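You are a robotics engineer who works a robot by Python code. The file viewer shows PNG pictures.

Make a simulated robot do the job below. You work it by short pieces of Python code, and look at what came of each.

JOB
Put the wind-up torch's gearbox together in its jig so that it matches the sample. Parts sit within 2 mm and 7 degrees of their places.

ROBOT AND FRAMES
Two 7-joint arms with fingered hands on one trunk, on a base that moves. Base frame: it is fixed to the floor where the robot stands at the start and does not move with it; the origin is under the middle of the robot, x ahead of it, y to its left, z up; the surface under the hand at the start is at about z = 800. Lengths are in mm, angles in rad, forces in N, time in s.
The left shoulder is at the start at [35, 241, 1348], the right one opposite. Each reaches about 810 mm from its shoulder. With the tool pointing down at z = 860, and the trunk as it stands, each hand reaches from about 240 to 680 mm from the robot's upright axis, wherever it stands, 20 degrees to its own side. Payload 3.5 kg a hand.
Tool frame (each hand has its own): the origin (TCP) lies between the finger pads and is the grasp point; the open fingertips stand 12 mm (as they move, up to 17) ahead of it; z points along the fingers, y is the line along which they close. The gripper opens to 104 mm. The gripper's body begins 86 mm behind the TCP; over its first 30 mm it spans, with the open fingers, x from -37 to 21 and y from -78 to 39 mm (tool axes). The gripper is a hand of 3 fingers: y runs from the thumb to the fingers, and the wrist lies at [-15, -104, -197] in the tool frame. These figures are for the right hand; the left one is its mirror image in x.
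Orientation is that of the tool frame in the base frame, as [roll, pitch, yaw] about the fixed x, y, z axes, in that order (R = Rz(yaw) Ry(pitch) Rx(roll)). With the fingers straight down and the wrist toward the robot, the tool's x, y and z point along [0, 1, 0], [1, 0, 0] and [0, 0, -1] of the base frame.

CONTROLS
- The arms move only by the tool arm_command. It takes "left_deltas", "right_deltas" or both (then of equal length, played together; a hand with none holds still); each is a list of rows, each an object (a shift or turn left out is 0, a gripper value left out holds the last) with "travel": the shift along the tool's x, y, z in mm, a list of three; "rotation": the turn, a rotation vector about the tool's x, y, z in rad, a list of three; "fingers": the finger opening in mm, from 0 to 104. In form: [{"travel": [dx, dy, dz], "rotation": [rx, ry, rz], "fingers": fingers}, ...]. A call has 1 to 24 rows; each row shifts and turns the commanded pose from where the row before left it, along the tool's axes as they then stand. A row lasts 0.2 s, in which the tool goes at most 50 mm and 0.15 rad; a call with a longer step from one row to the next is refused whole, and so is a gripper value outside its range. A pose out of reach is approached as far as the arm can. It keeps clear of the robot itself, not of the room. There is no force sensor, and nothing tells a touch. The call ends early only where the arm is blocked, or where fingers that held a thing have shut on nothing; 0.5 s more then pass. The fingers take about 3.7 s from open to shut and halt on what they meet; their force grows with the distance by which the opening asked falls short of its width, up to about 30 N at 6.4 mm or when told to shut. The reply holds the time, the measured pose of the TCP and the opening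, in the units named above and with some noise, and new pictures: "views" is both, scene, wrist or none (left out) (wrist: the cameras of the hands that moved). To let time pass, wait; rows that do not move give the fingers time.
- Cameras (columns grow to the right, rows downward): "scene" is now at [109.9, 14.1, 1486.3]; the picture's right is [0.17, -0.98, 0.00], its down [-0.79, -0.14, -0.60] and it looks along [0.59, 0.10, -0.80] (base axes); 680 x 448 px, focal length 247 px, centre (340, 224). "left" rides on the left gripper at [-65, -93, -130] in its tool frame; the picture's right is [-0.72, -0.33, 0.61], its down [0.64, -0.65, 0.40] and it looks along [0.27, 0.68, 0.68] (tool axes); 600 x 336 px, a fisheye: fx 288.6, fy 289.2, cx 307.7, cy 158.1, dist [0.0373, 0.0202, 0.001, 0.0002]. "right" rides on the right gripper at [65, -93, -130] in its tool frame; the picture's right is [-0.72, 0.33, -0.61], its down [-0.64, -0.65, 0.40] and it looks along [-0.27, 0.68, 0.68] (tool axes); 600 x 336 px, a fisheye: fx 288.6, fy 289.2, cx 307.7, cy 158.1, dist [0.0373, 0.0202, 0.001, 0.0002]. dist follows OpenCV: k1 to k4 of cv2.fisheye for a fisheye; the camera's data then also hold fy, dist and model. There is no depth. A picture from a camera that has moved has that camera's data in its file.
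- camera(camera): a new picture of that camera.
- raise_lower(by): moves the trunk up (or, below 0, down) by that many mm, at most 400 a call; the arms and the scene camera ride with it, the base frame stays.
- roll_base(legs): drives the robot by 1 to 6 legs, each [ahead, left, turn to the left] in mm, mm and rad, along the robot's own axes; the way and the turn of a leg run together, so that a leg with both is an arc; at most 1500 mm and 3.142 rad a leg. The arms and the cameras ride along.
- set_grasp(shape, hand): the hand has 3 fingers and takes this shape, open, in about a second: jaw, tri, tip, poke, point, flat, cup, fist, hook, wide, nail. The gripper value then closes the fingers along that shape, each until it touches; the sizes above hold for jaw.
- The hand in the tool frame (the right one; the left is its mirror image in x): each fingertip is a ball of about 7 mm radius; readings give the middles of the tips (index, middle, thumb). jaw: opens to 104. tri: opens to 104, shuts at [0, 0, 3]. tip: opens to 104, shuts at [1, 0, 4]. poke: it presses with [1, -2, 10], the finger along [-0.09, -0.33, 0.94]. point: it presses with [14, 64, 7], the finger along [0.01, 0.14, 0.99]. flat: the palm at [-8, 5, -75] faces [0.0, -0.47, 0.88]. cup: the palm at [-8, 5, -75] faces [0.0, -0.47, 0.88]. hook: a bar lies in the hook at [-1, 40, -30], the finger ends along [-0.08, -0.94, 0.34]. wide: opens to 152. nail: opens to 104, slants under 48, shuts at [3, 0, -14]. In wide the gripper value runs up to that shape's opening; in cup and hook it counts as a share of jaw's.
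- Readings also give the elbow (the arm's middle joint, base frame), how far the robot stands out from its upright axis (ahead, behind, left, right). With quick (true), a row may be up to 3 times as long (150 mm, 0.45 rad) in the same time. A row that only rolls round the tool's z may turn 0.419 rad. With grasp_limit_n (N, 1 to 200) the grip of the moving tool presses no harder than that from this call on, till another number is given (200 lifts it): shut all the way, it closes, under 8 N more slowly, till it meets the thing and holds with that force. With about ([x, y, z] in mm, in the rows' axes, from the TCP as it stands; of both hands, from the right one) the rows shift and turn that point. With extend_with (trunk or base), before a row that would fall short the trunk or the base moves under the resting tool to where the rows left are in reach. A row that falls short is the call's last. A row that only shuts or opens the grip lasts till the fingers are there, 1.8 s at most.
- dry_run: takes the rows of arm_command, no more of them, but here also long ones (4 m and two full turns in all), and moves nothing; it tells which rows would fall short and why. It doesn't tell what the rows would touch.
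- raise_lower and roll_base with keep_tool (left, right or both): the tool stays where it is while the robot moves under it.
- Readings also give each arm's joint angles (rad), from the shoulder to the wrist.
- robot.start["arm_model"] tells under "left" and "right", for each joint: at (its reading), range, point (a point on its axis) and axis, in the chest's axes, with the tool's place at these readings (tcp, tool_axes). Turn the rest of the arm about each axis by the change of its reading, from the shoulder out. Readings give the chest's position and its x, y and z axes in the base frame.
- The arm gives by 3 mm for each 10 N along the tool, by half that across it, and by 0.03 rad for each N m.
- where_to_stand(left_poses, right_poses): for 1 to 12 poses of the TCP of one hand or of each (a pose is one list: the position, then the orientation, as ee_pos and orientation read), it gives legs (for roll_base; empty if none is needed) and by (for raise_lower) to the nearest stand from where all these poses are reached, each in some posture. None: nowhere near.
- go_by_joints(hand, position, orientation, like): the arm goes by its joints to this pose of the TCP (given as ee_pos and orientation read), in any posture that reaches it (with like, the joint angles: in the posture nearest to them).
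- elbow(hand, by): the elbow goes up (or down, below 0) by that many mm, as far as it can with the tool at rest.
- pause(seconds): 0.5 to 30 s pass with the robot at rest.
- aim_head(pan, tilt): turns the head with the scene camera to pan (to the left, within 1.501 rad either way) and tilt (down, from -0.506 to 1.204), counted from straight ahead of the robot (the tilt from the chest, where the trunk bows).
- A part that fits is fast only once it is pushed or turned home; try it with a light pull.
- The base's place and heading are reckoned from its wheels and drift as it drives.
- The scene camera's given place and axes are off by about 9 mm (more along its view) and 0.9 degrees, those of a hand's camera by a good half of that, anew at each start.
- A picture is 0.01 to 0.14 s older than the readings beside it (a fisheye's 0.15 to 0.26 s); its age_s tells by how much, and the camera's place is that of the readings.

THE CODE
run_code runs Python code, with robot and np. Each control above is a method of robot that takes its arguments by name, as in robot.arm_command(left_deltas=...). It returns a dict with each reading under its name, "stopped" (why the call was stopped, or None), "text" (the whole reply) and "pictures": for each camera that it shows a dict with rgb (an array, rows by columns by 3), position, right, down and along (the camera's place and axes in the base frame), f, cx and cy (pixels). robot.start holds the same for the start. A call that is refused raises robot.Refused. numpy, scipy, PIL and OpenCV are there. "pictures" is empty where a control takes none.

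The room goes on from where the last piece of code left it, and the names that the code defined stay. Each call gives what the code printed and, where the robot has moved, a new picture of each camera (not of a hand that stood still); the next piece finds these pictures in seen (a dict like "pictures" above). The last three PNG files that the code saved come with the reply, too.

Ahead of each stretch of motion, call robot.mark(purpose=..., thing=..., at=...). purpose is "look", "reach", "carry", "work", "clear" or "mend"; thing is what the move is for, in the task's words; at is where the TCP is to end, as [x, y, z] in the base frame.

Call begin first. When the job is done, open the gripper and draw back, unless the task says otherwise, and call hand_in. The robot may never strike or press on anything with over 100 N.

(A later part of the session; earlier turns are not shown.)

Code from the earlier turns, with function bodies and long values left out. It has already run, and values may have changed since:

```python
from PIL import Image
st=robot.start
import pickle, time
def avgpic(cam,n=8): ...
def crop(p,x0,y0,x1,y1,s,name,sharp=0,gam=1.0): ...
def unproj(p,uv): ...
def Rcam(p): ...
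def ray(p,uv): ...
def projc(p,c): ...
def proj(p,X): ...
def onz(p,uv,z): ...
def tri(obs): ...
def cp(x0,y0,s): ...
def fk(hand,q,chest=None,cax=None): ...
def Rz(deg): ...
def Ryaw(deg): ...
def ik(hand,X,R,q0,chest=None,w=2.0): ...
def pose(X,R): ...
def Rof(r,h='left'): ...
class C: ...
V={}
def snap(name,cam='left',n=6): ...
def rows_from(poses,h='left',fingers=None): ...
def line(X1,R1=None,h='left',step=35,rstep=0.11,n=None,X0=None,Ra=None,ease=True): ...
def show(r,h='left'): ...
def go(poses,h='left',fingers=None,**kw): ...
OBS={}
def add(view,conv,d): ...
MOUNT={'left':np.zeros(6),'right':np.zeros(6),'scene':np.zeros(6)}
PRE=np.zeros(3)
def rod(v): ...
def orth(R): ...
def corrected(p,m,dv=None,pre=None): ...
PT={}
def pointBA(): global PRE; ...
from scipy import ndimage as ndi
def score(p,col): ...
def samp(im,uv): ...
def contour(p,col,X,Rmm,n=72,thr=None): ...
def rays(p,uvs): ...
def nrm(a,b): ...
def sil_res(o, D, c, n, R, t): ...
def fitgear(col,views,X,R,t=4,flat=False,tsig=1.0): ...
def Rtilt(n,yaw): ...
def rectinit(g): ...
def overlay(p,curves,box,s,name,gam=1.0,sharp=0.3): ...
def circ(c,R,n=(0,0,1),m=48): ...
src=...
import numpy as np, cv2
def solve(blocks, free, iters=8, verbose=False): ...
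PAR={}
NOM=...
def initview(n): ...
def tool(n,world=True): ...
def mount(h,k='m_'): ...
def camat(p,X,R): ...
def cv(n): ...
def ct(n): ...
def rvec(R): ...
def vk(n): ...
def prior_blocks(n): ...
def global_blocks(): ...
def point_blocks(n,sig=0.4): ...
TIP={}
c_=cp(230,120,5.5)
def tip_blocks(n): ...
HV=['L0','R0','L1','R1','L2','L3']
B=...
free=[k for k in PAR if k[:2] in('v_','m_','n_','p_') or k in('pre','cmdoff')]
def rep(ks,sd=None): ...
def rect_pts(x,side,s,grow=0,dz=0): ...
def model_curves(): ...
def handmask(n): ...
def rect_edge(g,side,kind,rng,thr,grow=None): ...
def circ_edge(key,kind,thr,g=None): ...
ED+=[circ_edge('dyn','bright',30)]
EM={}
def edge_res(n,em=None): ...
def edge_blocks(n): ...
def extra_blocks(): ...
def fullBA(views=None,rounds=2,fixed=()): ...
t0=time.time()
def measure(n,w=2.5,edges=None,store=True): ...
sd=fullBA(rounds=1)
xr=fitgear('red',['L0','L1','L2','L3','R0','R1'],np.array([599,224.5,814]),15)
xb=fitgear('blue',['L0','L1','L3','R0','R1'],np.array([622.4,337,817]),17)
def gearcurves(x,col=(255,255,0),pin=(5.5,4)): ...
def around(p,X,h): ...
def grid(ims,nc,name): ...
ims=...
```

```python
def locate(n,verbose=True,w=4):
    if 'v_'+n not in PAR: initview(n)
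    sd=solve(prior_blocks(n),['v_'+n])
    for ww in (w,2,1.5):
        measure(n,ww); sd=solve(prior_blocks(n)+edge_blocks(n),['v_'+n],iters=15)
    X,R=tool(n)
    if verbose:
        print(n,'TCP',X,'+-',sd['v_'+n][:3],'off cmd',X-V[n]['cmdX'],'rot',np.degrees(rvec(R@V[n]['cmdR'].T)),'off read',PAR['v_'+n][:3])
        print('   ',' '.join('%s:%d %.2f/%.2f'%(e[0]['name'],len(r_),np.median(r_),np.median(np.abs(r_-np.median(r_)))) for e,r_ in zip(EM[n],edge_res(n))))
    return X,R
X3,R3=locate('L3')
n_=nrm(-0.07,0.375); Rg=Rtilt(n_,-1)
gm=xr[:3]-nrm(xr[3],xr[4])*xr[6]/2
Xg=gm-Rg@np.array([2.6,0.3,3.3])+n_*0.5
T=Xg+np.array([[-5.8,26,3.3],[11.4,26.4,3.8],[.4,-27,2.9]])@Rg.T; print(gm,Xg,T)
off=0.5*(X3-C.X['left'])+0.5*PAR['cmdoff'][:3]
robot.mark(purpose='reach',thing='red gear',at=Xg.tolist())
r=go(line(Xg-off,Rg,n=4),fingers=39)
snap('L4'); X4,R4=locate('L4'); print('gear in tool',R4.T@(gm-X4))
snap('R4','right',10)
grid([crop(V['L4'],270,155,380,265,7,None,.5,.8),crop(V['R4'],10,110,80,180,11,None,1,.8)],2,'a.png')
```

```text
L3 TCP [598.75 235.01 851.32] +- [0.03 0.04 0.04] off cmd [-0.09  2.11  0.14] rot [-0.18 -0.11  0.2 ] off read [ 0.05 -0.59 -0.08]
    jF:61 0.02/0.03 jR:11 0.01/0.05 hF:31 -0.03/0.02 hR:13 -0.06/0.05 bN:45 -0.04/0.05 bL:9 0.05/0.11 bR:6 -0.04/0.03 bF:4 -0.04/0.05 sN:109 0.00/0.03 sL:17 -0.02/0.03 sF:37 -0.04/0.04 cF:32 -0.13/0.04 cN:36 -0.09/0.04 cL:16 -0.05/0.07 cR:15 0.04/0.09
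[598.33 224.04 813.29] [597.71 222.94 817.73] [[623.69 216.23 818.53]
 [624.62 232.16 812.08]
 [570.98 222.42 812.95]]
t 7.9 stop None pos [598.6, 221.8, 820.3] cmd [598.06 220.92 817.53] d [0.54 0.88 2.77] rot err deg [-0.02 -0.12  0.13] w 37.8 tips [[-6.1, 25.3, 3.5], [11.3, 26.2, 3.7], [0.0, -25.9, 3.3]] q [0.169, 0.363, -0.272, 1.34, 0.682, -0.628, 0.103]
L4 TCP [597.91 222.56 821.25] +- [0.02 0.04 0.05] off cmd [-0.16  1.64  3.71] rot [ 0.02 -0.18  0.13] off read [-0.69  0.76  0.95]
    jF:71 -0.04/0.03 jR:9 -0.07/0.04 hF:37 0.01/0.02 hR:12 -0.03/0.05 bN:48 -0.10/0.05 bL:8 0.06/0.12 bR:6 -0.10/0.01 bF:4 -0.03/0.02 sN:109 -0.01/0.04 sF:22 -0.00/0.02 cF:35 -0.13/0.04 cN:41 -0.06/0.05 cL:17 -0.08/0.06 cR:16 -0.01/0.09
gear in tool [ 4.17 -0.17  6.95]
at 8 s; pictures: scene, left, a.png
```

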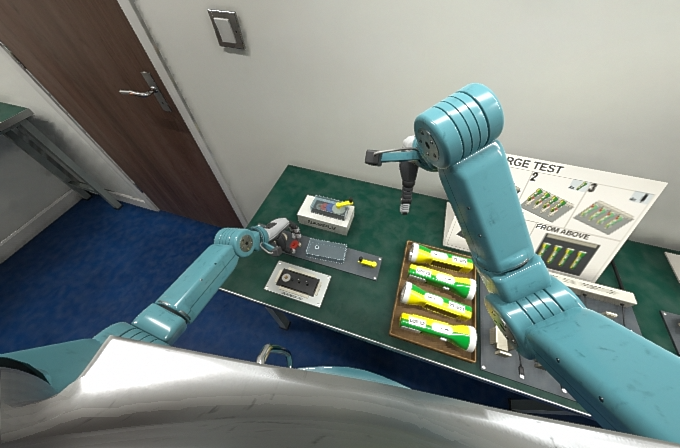

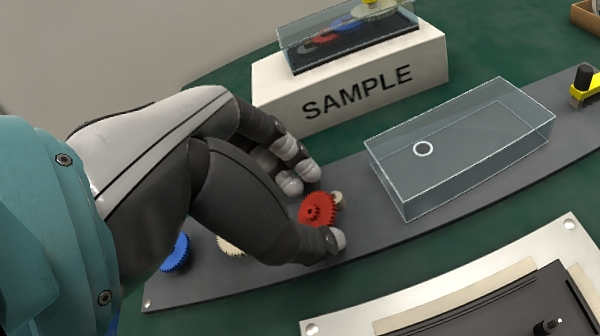

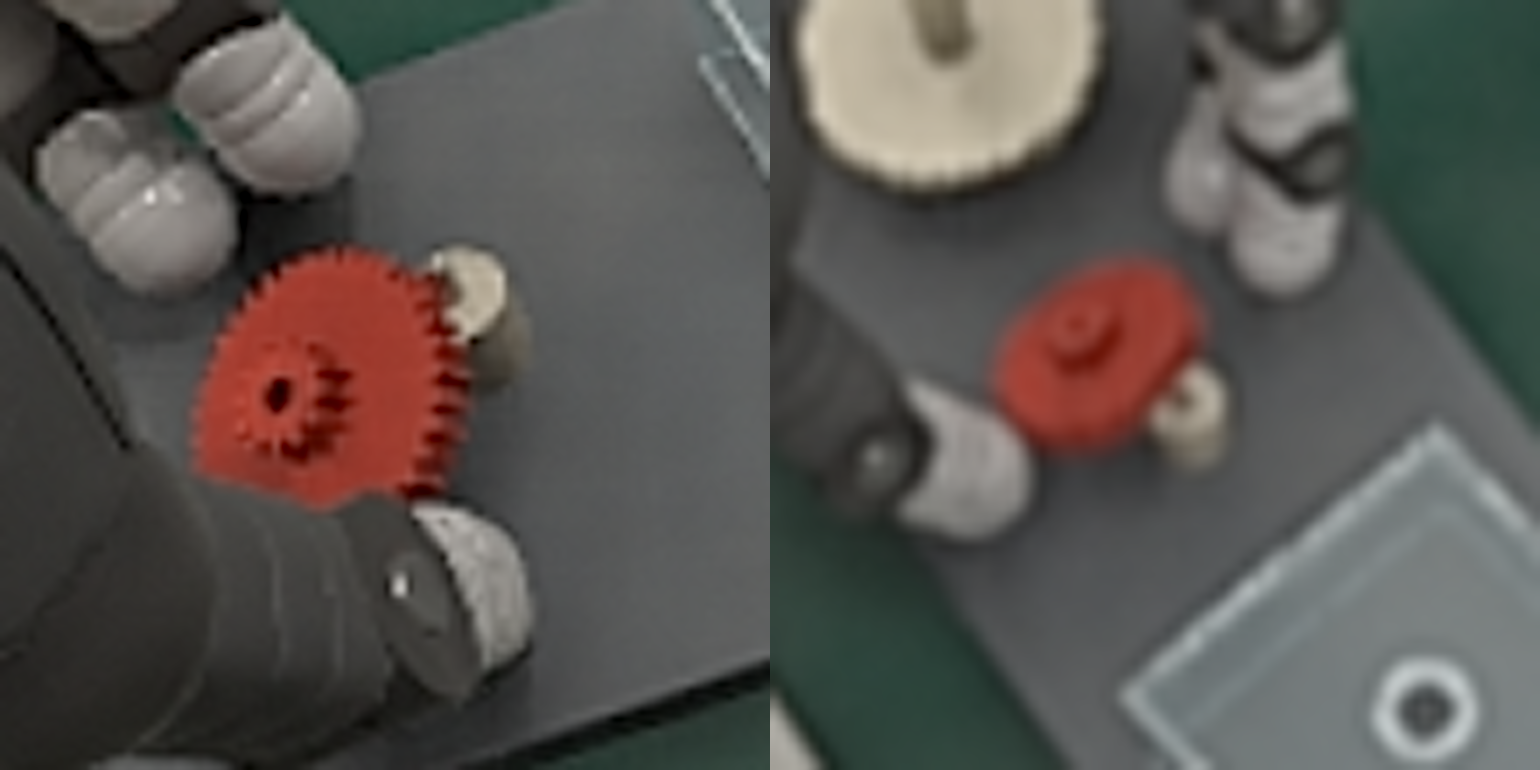

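```python
r=robot.pause(seconds=0.5); C.last=r; show(r)
snap('L4b'); X4,R4=locate('L4b'); print('gear in tool',R4.T@(gm-X4))
print(X4+np.array(r['left_fingertips'])@R4.T)
snap('R4','right',10)
for n in('R3','R4'): locate(n)
ims=[]
for n,l in(('R3','L3'),('R4','L4b')):
    p=cv(n);X,R=tool(l);T=X+np.array(V[l]['r']['left_fingertips'])@R.T
    ims.append(overlay(p,[(circ(t,7,t-p['position']),(255,255,0)) for t in T],(0,95,80,175),8,None,.8,1))
    p=cv(l)
    ims.append(overlay(p,[(circ(t,7,t-p['position']),(255,255,0)) for t in T],(260,145,388,273),5,None,.8,1))
grid(ims,2,'a.png')
```

```text
t 8.4 stop None pos [598.9, 221.8, 820.1] cmd [598.06 220.92 817.53] d [0.84 0.88 2.57] rot err deg [ 0.15 -0.07 -0.07] w 39.1 tips [[-6.1, 25.3, 3.5], [11.3, 26.2, 3.7], [-0.5, -26.7, 3.3]] q [0.169, 0.363, -0.272, 1.34, 0.682, -0.627, 0.103]
L4b TCP [598.13 222.82 820.8 ] +- [0.02 0.04 0.05] off cmd [0.06 1.9  3.27] rot [ 0.07 -0.11  0.1 ] off read [-0.77  1.02  0.7 ]
    jF:71 -0.04/0.03 jR:9 -0.07/0.02 hF:37 0.02/0.03 hR:12 -0.02/0.03 bN:48 -0.07/0.06 bL:8 0.07/0.15 bR:6 -0.10/0.01 bF:4 -0.12/0.03 sN:106 -0.01/0.04 sF:22 -0.01/0.03 cF:35 -0.10/0.05 cN:41 -0.11/0.04 cL:17 -0.06/0.05 cR:16 -0.01/0.07
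gear in tool [ 3.76 -0.35  6.61]
[[623.42 215.8  821.5 ]
 [624.83 232.04 815.33]
 [571.71 221.27 815.93]]
R3 TCP [ 587.03  -56.43 1128.09] +- [0.27 0.26 0.35] off cmd [-0.37 -0.03 -0.01] rot [-0.02 -0.18 -0.04] off read [ 0.13  0.07 -0.41]
    jF:24 -0.01/0.04 jN:3 -0.59/0.01 jR:17 -0.09/0.02 hFfence:12 0.06/0.12 hRfence:7 -0.12/0.02 bN:25 -0.00/0.03 bL:12 -0.31/0.03 bR:5 0.13/0.06 sN:50 0.01/0.04 sR:10 -0.06/0.04 sF:25 0.02/0.13 cF:18 -0.02/0.13 cN:19 -0.03/0.10 cL:9 0.27/0.08 cR:9 0.02/0.08
R4 TCP [ 586.35  -56.57 1128.35] +- [0.27 0.26 0.35] off cmd [-1.05 -0.17  0.25] rot [-0.02 -0.22 -0.06] off read [ 1.95  0.33 -1.05]
    jF:24 0.02/0.05 jN:3 -0.65/0.02 jR:17 -0.08/0.02 hFfence:12 0.15/0.07 hRfence:7 -0.11/0.06 bN:25 0.05/0.03 bL:12 -0.37/0.03 bR:5 0.07/0.03 sN:46 -0.01/0.04 sL:3 -0.07/0.02 sR:10 -0.15/0.03 sF:23 0.00/0.12 cF:18 -0.01/0.10 cN:19 -0.02/0.04 cL:9 0.21/0.14 cR:9 -0.04/0.06
at 8 s; pictures: scene, a.png
```

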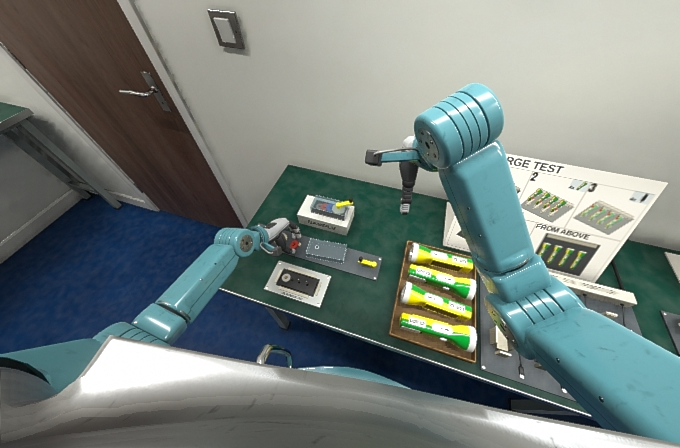

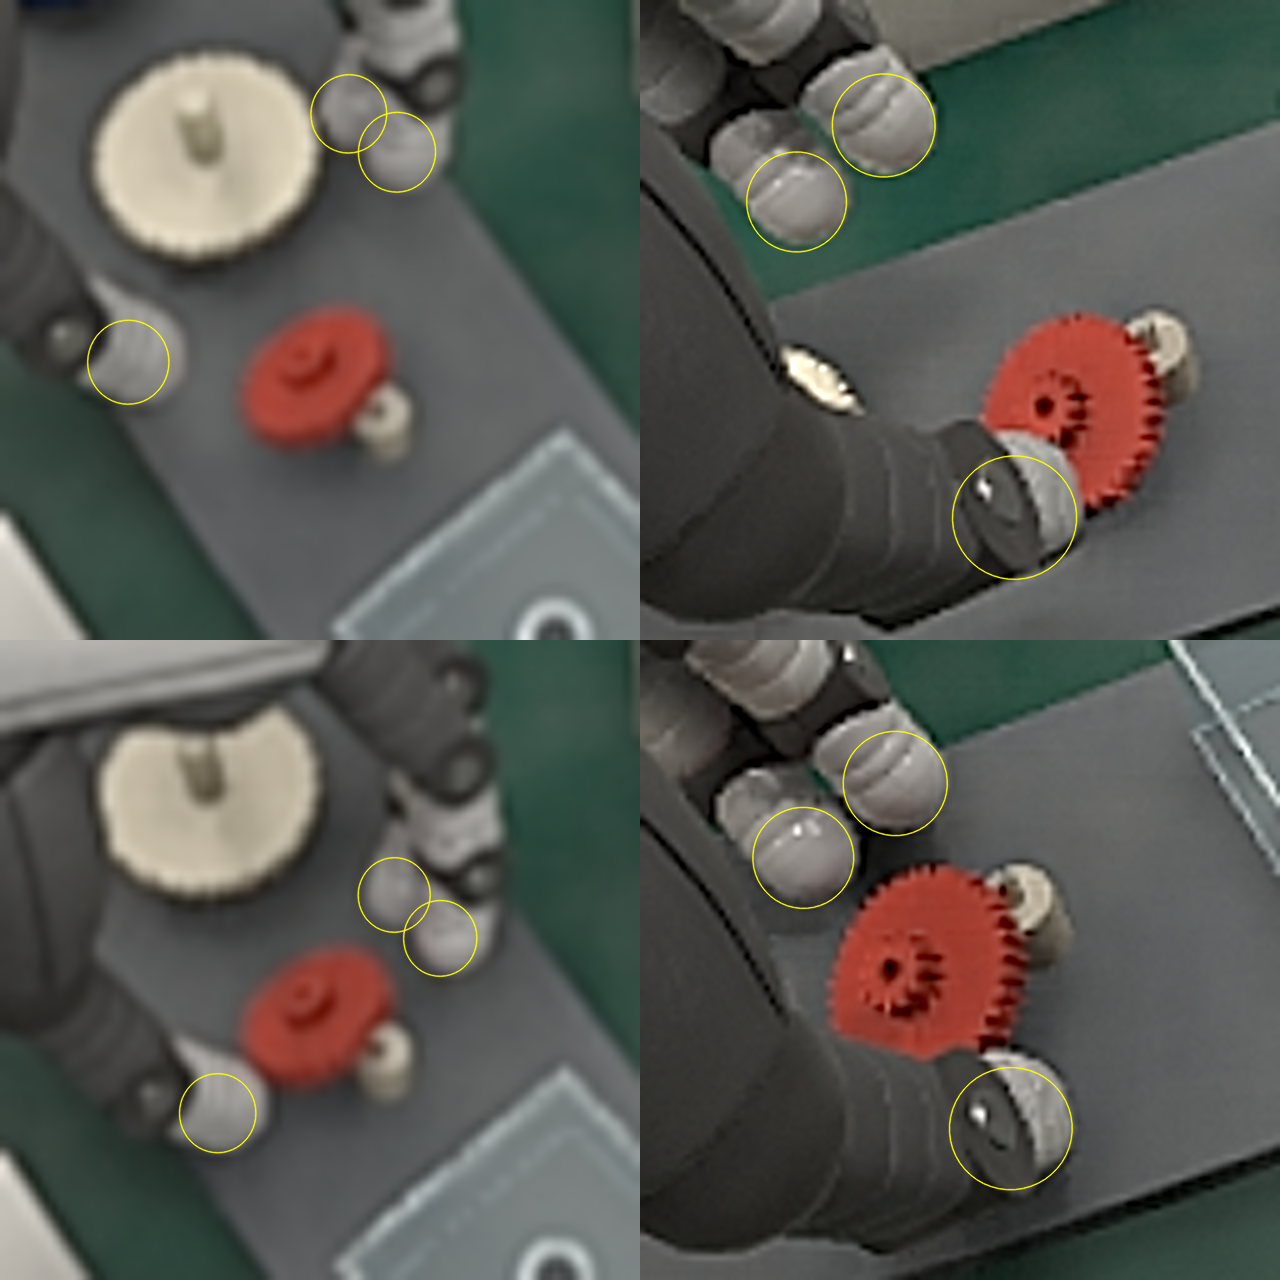

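```python
ims=[]
for n,l,box in(('R3','L3',(0,100,66,152)),('R4','L4b',(8,115,74,167))):
  for dl in (0,3):
    p=cv(n);X,R=tool(l);T=X+np.array(V[l]['r']['left_fingertips'])@R.T
    d=X-cv(l)['position'];T=T+dl*d/np.linalg.norm(d)
    ims.append(overlay(p,[(circ(t,6.5,t-p['position']),(255,255,0),1) for t in T],box,11,None,.9,1))
grid(ims,2,'a.png')
x2=fitgear('red',['L4b','R4'],np.array([599,224.5,814]),15,t=2.75,tsig=.05)
x2=fitgear('red',['L3','R3'],np.array([599,224.5,814]),15,t=2.75,tsig=.05)
```

```text
red c [598.16 224.62 814.31] n [-0.04  0.38  0.92] tilt 22.705497845113573 az 96.55128289122166 R,t [15.43  2.75] mad 0.6419154887851877
red c [597.97 224.37 814.91] n [-0.05  0.36  0.93] tilt 21.262472953678806 az 97.87816438875655 R,t [15.04  2.75] mad 0.5312895118551404
at 8 s; pictures: a.png
```

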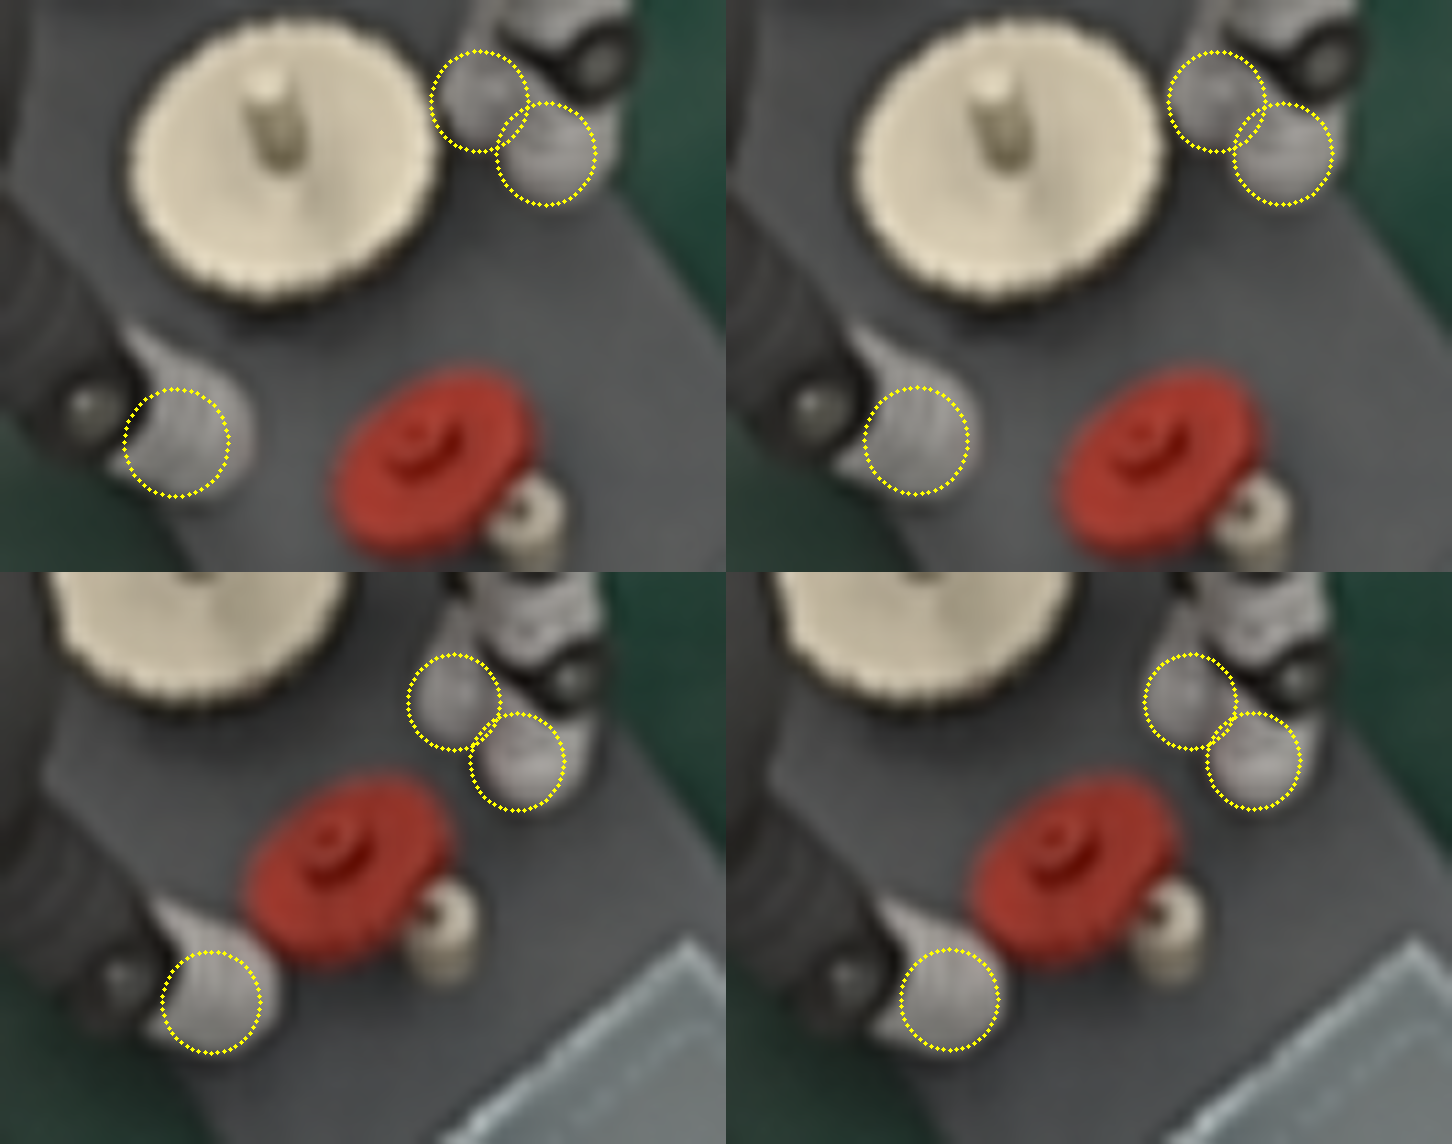

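```python
XT={}
c_=cp(0,100,11); XT[('R3','L3')]=[c_(557,153),c_(490,101),c_(195,441)]
c_=cp(8,115,11); XT[('R4','L4b')]=[c_(527,189),c_(461,129),c_(225,428)]
c_=cp(260,145,5); TIP['L4b']=[c_(897-640,780-640),c_(805-640,855-640)]
V['L4b']['contact']=True
def extra_blocks():
    B=[((lambda:np.array([PAR['r_j'][3]-PAR['r_s'][3],PAR['r_j'][3]-PAR['r_b'][3]])/.0005),['r_j','r_s','r_b'],0),((lambda:PAR['fence']/2),['fence'],0)]
    for (n,l),uv in XT.items():
        def f(n=n,l=l,uv=np.array(uv)):
            X,R=tool(l);T=X+np.array(V[l]['r']['left_fingertips'])@R.T
            return ((proj(cv(n),T)-uv)/.5).ravel()
        B.append((f,vk(n)+vk(l),0))
    return B
HV+=['R3','R4','L4b']
sd=fullBA(); rep(['m_left','m_right','cmdoff','r_s','r_h','r_c','dyn']+['v_'+n for n in HV],sd)
xr=fitgear('red',['L0','L1','L2','L3','L4b','R0','R1'],np.array([598,224,816]),15)
gm=xr[:3]-nrm(xr[3],xr[4])*xr[6]/2
X4,R4=tool('L4b'); print('gear in tool',R4.T@(gm-X4), X4-C.X['left']); print(X4+np.array(r['left_fingertips'])@R4.T)
```

```text
it 3 rms 0.33506491464486793 3599
it 2 rms 0.3266989792344892 3593
m_left [-1.26  3.13 -8.8  -0.37  0.09  0.  ] +- [0.36 0.49 0.59 0.1  0.09 0.08]
m_right [ 1.28 -2.24 -1.28 -0.07 -0.19 -0.01] +- [0.82 0.67 0.95 0.1  0.12 0.09]
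cmdoff [-0.61  1.81 -0.01 -0.04  0.01  0.02] +- [0.54 0.54 0.53 0.1  0.1  0.1 ]
r_s [593.06 164.21 805.87  -8.93  39.47 213.66] +- [0.49 0.43 0.75 0.11 0.09 0.42]
r_h [479.58 182.01 809.41  -8.94  28.01  58.55] +- [0.46 0.48 0.77 0.12 0.1  0.13]
r_c [588.06 118.94 830.34  -3.01  26.64  57.53] +- [0.49 0.4  0.71 0.11 0.06 0.12]
dyn [485.37 217.45 815.68  11.85] +- [0.5  0.51 0.98 0.07]
v_L0 [ 0.05  0.35 -0.34  0.04  0.01 -0.  ] +- [0.45 0.44 0.38 0.04 0.05 0.05]
v_R0 [-0.62 -0.11 -0.88 -0.02 -0.01  0.04] +- [0.44 0.44 0.41 0.05 0.05 0.05]
v_L1 [-0.82  1.36 -0.13  0.03  0.02 -0.06] +- [0.36 0.35 0.34 0.04 0.04 0.04]
v_R1 [-1.33 -0.13  0.41  0.02  0.03  0.02] +- [0.37 0.36 0.4  0.05 0.05 0.04]
v_L2 [ 0.55 -0.19 -0.8   0.07  0.01 -0.05] +- [0.29 0.3  0.28 0.04 0.04 0.03]
v_L3 [ 0.25 -0.99 -0.42 -0.09  0.01 -0.04] +- [0.3  0.3  0.32 0.04 0.04 0.03]
v_R3 [-0.5  -0.17 -0.13 -0.02 -0.02 -0.02] +- [0.38 0.37 0.41 0.05 0.05 0.04]
v_R4 [ 1.33  0.08 -0.8  -0.02 -0.06 -0.04] +- [0.38 0.37 0.41 0.05 0.05 0.04]
v_L4b [-0.58  0.59  0.3  -0.07 -0.03  0.13] +- [0.31 0.3  0.34 0.04 0.04 0.04]
red c [596.84 224.29 815.53] n [-0.05  0.36  0.93] tilt 21.017341063736737 az 97.63300294791372 R,t [15.23  2.88] mad 0.6333298973322685
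gear in tool [ 3.42 -1.86  5.23] [0.26 1.47 2.87]
[[623.61 215.36 821.11]
 [625.02 231.6  814.93]
 [571.9  220.87 815.54]]
at 8 s; pictures: none, as the robot has not moved
```

```python
X=C.X['left']+[-2.4,0.4,2.8]
robot.mark(purpose='reach',thing='red gear',at=X.tolist())
r=go([(X,C.R['left']),(X,C.R['left'])],fingers=[None,0],grasp_limit_n=6)
```

```text
t 10.0 stop None pos [595.0, 223.7, 821.2] cmd [595.66 221.32 820.33] d [-0.66  2.38  0.87] rot err deg [ 0.15 -0.07 -0.07] w 19.2 tips [[-5.7, 13.5, 4.0], [10.8, 18.3, 4.0], [0.8, -17.1, 3.7]] q [0.154, 0.367, -0.269, 1.36, 0.675, -0.63, 0.11]
at 10 s; pictures: scene, left
```

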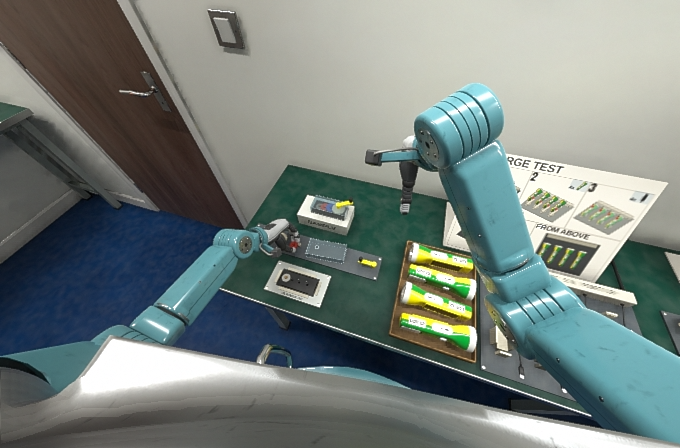

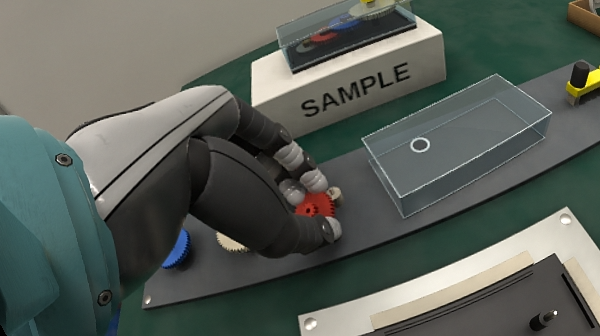

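```python
r=robot.pause(seconds=0.5); C.last=r; show(r)
snap('L5'); X5,R5=locate('L5'); snap('R5','right',12); locate('R5')
x2=fitgear('red',['L5','R5'],xr[:3],15,t=2.85,tsig=.05)
grid([crop(V['L5'],270,155,380,265,7,None,.5,.8),crop(V['R5'],10,110,80,180,11,None,1,.8)],2,'a.png')
```

```text
t 10.5 stop None pos [595.1, 223.7, 821.2] cmd [595.66 221.32 820.33] d [-0.56  2.38  0.87] rot err deg [ 0.15 -0.07 -0.07] w 18.9 tips [[-5.7, 13.5, 4.0], [10.8, 17.9, 3.5], [0.8, -17.1, 3.7]] q [0.154, 0.367, -0.269, 1.36, 0.675, -0.632, 0.11]
L5 TCP [594.6  222.43 821.06] +- [0.02 0.03 0.05] off cmd [-1.07  1.11  0.73] rot [ 0.1  -0.13  0.05] off read [-0.5  -1.27 -0.14]
    jF:70 -0.02/0.03 jL:3 0.05/0.04 jR:10 0.01/0.01 hF:38 0.01/0.03 hR:14 -0.03/0.04 bN:48 -0.04/0.04 bL:8 0.12/0.14 bR:6 -0.02/0.04 bF:4 -0.04/0.06 sN:105 -0.00/0.04 sF:22 -0.01/0.02 cF:35 -0.06/0.04 cN:40 -0.06/0.04 cL:17 -0.08/0.02 cR:16 -0.05/0.10
R5 TCP [ 585.94  -56.79 1128.65] +- [0.27 0.25 0.35] off cmd [-1.46 -0.39  0.55] rot [-0.02 -0.17 -0.03] off read [ 1.34  0.11 -0.75]
    jF:24 -0.01/0.03 jN:3 -0.57/0.01 jR:17 -0.04/0.03 hFfence:12 0.15/0.08 hRfence:7 -0.05/0.02 bN:25 0.01/0.02 bL:12 -0.31/0.03 bR:5 0.12/0.02 sN:46 0.00/0.03 sL:3 0.00/0.02 sR:9 -0.08/0.03 sF:28 0.02/0.12 cF:18 0.05/0.09 cN:19 0.02/0.08 cL:9 0.24/0.08 cR:9 -0.01/0.06
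red c [593.12 223.53 819.41] n [-0.15 -0.07  0.99] tilt 9.46943591803782 az -155.76923515749152 R,t [12.63  2.85] mad 1.160215274106319
at 11 s; pictures: scene, a.png
```

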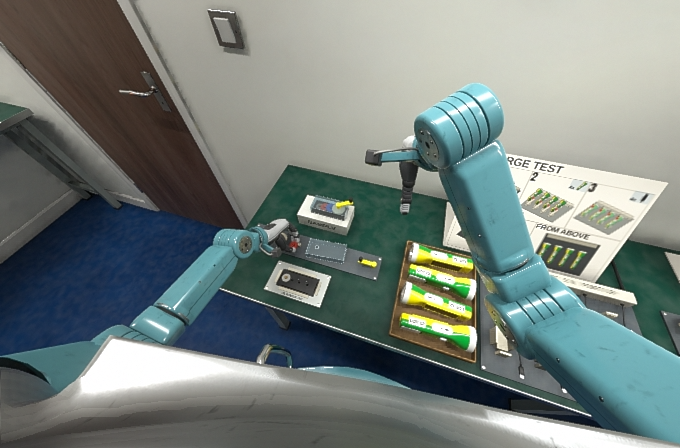

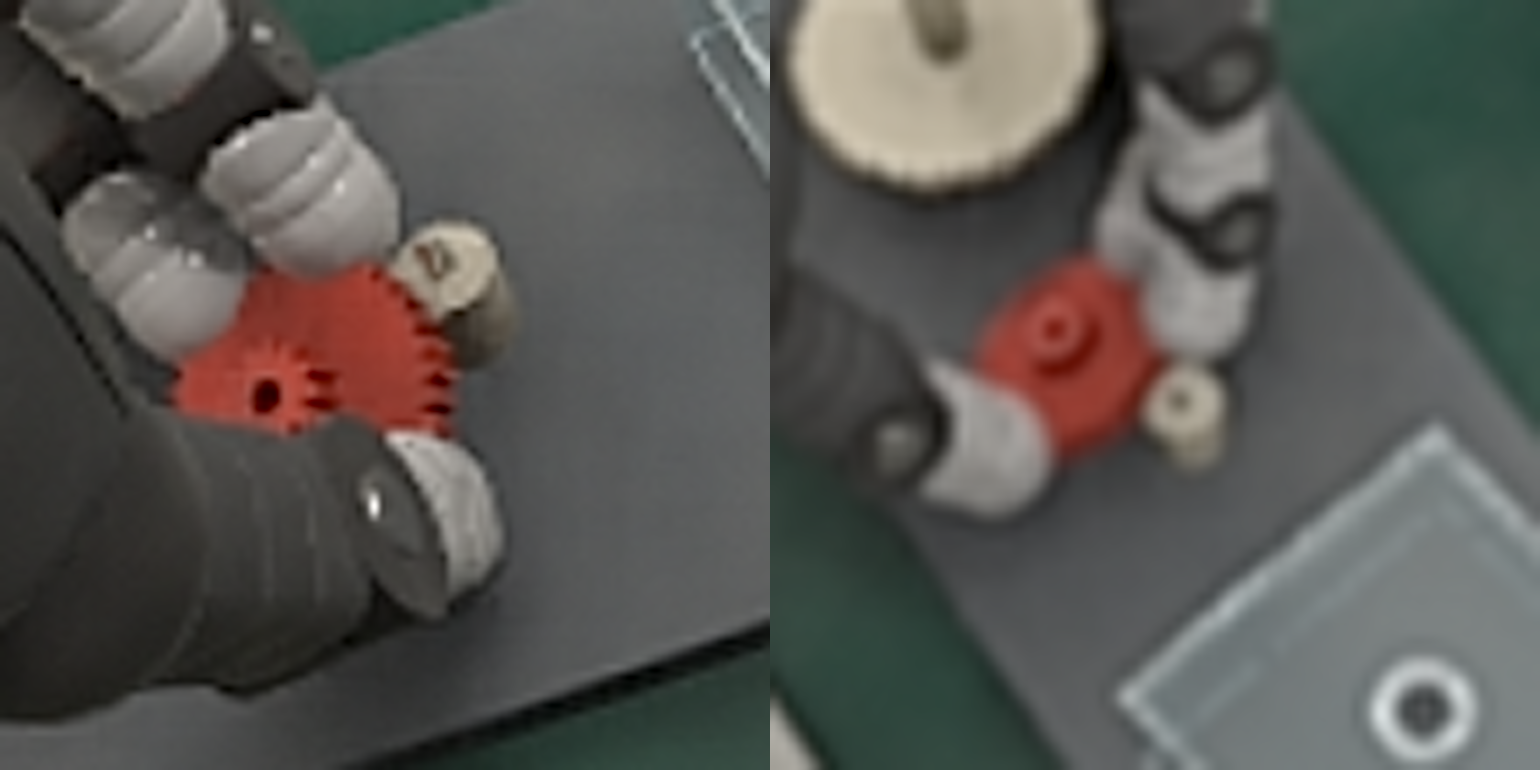

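```python
cl=cp(270,155,7);cr=cp(10,110,11)
H,e=tri([(cv('L5'),cl(265,397)),(cv('R5'),cr(287,328))]); print(H,e,'tool',R5.T@(H-X5))
H0,e=tri([(cv('L4b'),cp(260,145,5)(890-640,968-640)),(cv('R4'),cr(1076-770,324)),(cv('L3'),OBS['L3']['red']),(cv('L2'),OBS['L2']['red'])]); print(H0,e,'tool',R4.T@(H0-X4))
snap('L5',n=20);locate('L5',0);snap('R5','right',30);locate('R5',0);snap('S5','scene',3)
crop(V['L5'],280,170,355,245,15,'a.png',.5,.7);crop(V['R5'],15,120,65,170,22,'b.png',1.5,.7);crop(V['S5'],275,225,315,265,24,'c.png',0,.8);
```

```text
[594.4  228.03 818.61] [array([-0.1, -0. ]), array([0. , 0.1])] tool [ 6.09 -0.4   0.32]
[596.29 226.13 820.08] [array([0.1, 0.1]), array([-0. , -0.2]), array([0.1, 0.2]), array([ 0. , -0.1])] tool [ 3.56 -2.06 -1.14]
Traceback (most recent call last):
  File "code24", line 5, in <module>
    snap('L5',n=20);locate('L5',0);snap('R5','right',30);locate('R5',0);snap('S5','scene',3)
                    ~~~~~~^^^^^^^^
  File "code18", line 4, in locate
    sd=solve(prior_blocks(n),['v_'+n])
  File "code15", line 57, in f
    X,R=tool(n,False);o,Rm=mount(h,'n_')
        ~~~~^^^^^^^^^
  File "code15", line 38, in tool
    p=V[n];d=PAR['v_'+n]; X=p['X0']+d[:3];R=rod(d[3:])@p['R0']
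                            ~^^^^^^
KeyError: 'X0'
at 11 s; pictures: none, as the robot has not moved
```

```python
_snap=snap
def snap(name,cam='left',n=8):
    q=_snap(name,cam,n)
    if cam!='scene': initview(name)
    return q
snap('L5',n=20);locate('L5',0);snap('R5','right',30);locate('R5',0);snap('S5','scene',3)
crop(V['L5'],280,170,355,245,15,'a.png',.5,.7);crop(V['R5'],15,120,65,170,22,'b.png',1.5,.7);crop(V['S5'],275,225,315,265,24,'c.png',0,.8);
```

```text
at 11 s; pictures: a.png, b.png, c.png
```

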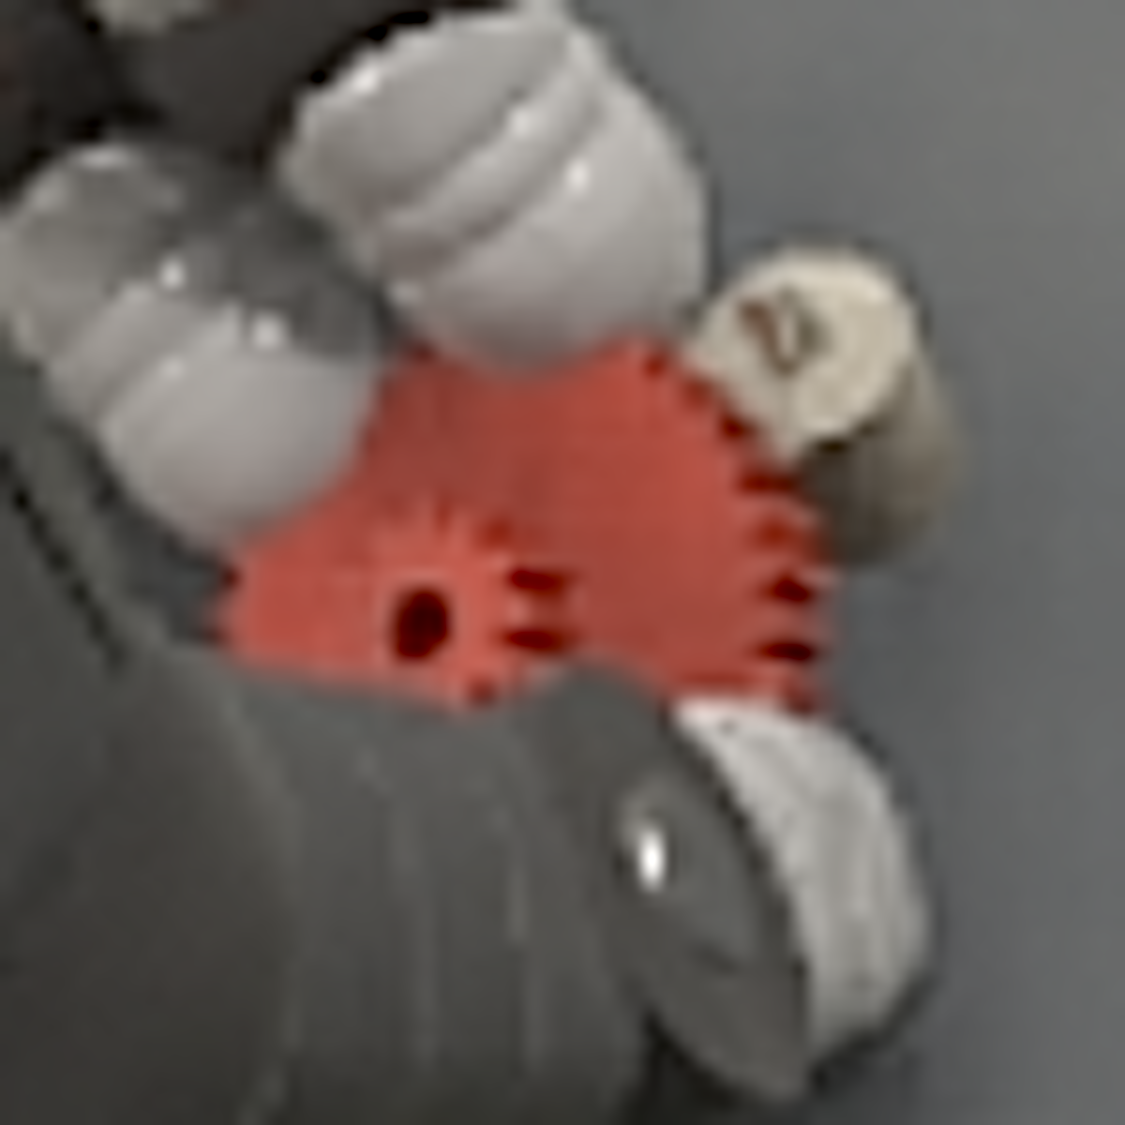

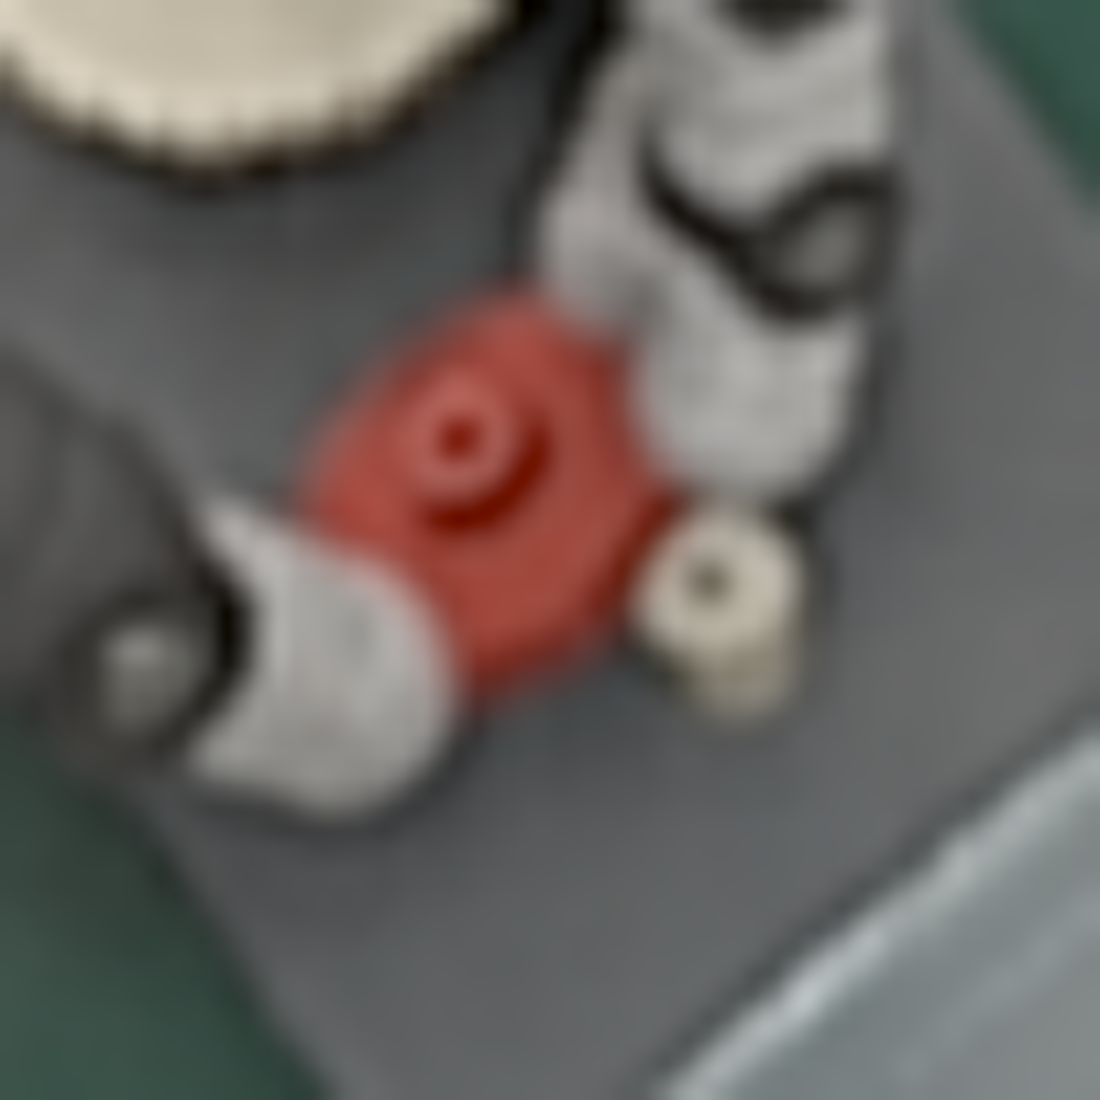

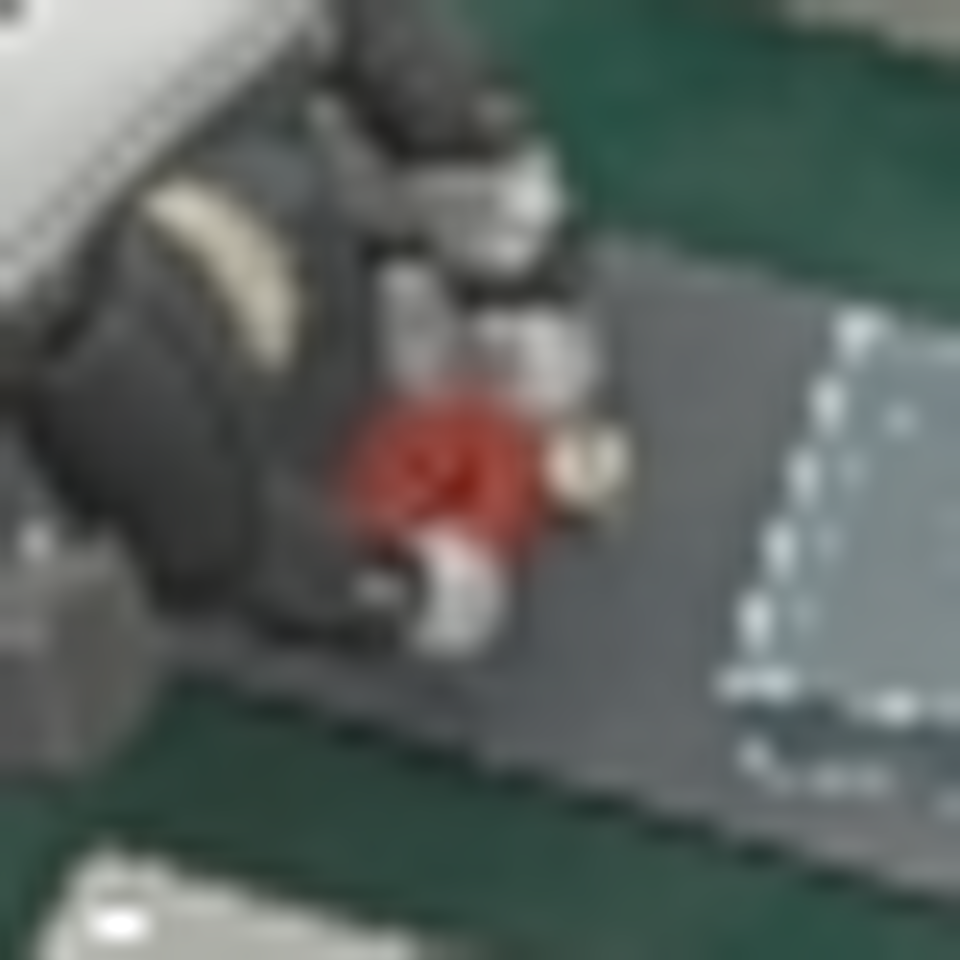

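```python
X=C.X['left']+[-2,3,20]
robot.mark(purpose='carry',thing='red gear',at=X.tolist())
r=go(line(X,n=3))
snap('L6',n=16); X6,R6=locate('L6'); snap('R6','right',24); locate('R6')
crop(V['L6'],280,170,355,245,15,'a.png',.5,.7);crop(V['R6'],12,115,62,165,22,'b.png',1.5,.7)
```

```text
t 11.6 stop None pos [593.6, 226.4, 839.5] cmd [593.66 224.32 840.33] d [-0.06  2.08 -0.83] rot err deg [ 0.1  -0.01  0.03] w 14.6 tips [[-5.7, 9.8, 2.8], [11.6, 15.0, 3.9], [-0.1, -14.8, 2.6]] q [0.133, 0.387, -0.246, 1.45, 0.651, -0.695, 0.155]
L6 TCP [592.7  226.14 839.61] +- [0.02 0.04 0.05] off cmd [-0.97  1.82 -0.72] rot [ 0.14 -0.01  0.08] off read [-0.9  -0.26  0.11]
    jF:64 0.01/0.03 jR:15 -0.02/0.04 hF:34 -0.01/0.02 hR:17 0.03/0.04 bN:44 -0.02/0.04 bL:7 -0.00/0.11 bR:6 -0.10/0.06 bF:4 0.01/0.03 sN:107 -0.00/0.03 sL:8 0.04/0.02 sF:24 -0.02/0.03 cF:33 -0.08/0.05 cN:37 -0.02/0.04 cL:16 -0.03/0.03 cR:15 -0.02/0.07
R6 TCP [ 586.11  -56.67 1128.63] +- [0.27 0.26 0.35] off cmd [-1.29 -0.27  0.53] rot [-0.02 -0.17 -0.04] off read [ 1.41  0.13 -0.77]
    jF:24 -0.01/0.04 jN:3 -0.59/0.03 jR:17 -0.05/0.01 hFfence:12 0.06/0.07 hRfence:7 -0.10/0.05 bN:25 0.01/0.02 bL:12 -0.30/0.02 bR:5 0.14/0.02 sN:48 0.00/0.03 sR:9 -0.08/0.04 sF:23 0.02/0.10 cF:18 0.02/0.11 cN:19 -0.04/0.08 cL:9 0.23/0.09 cR:8 -0.01/0.06
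at 12 s; pictures: scene, left, a.png, b.png
```

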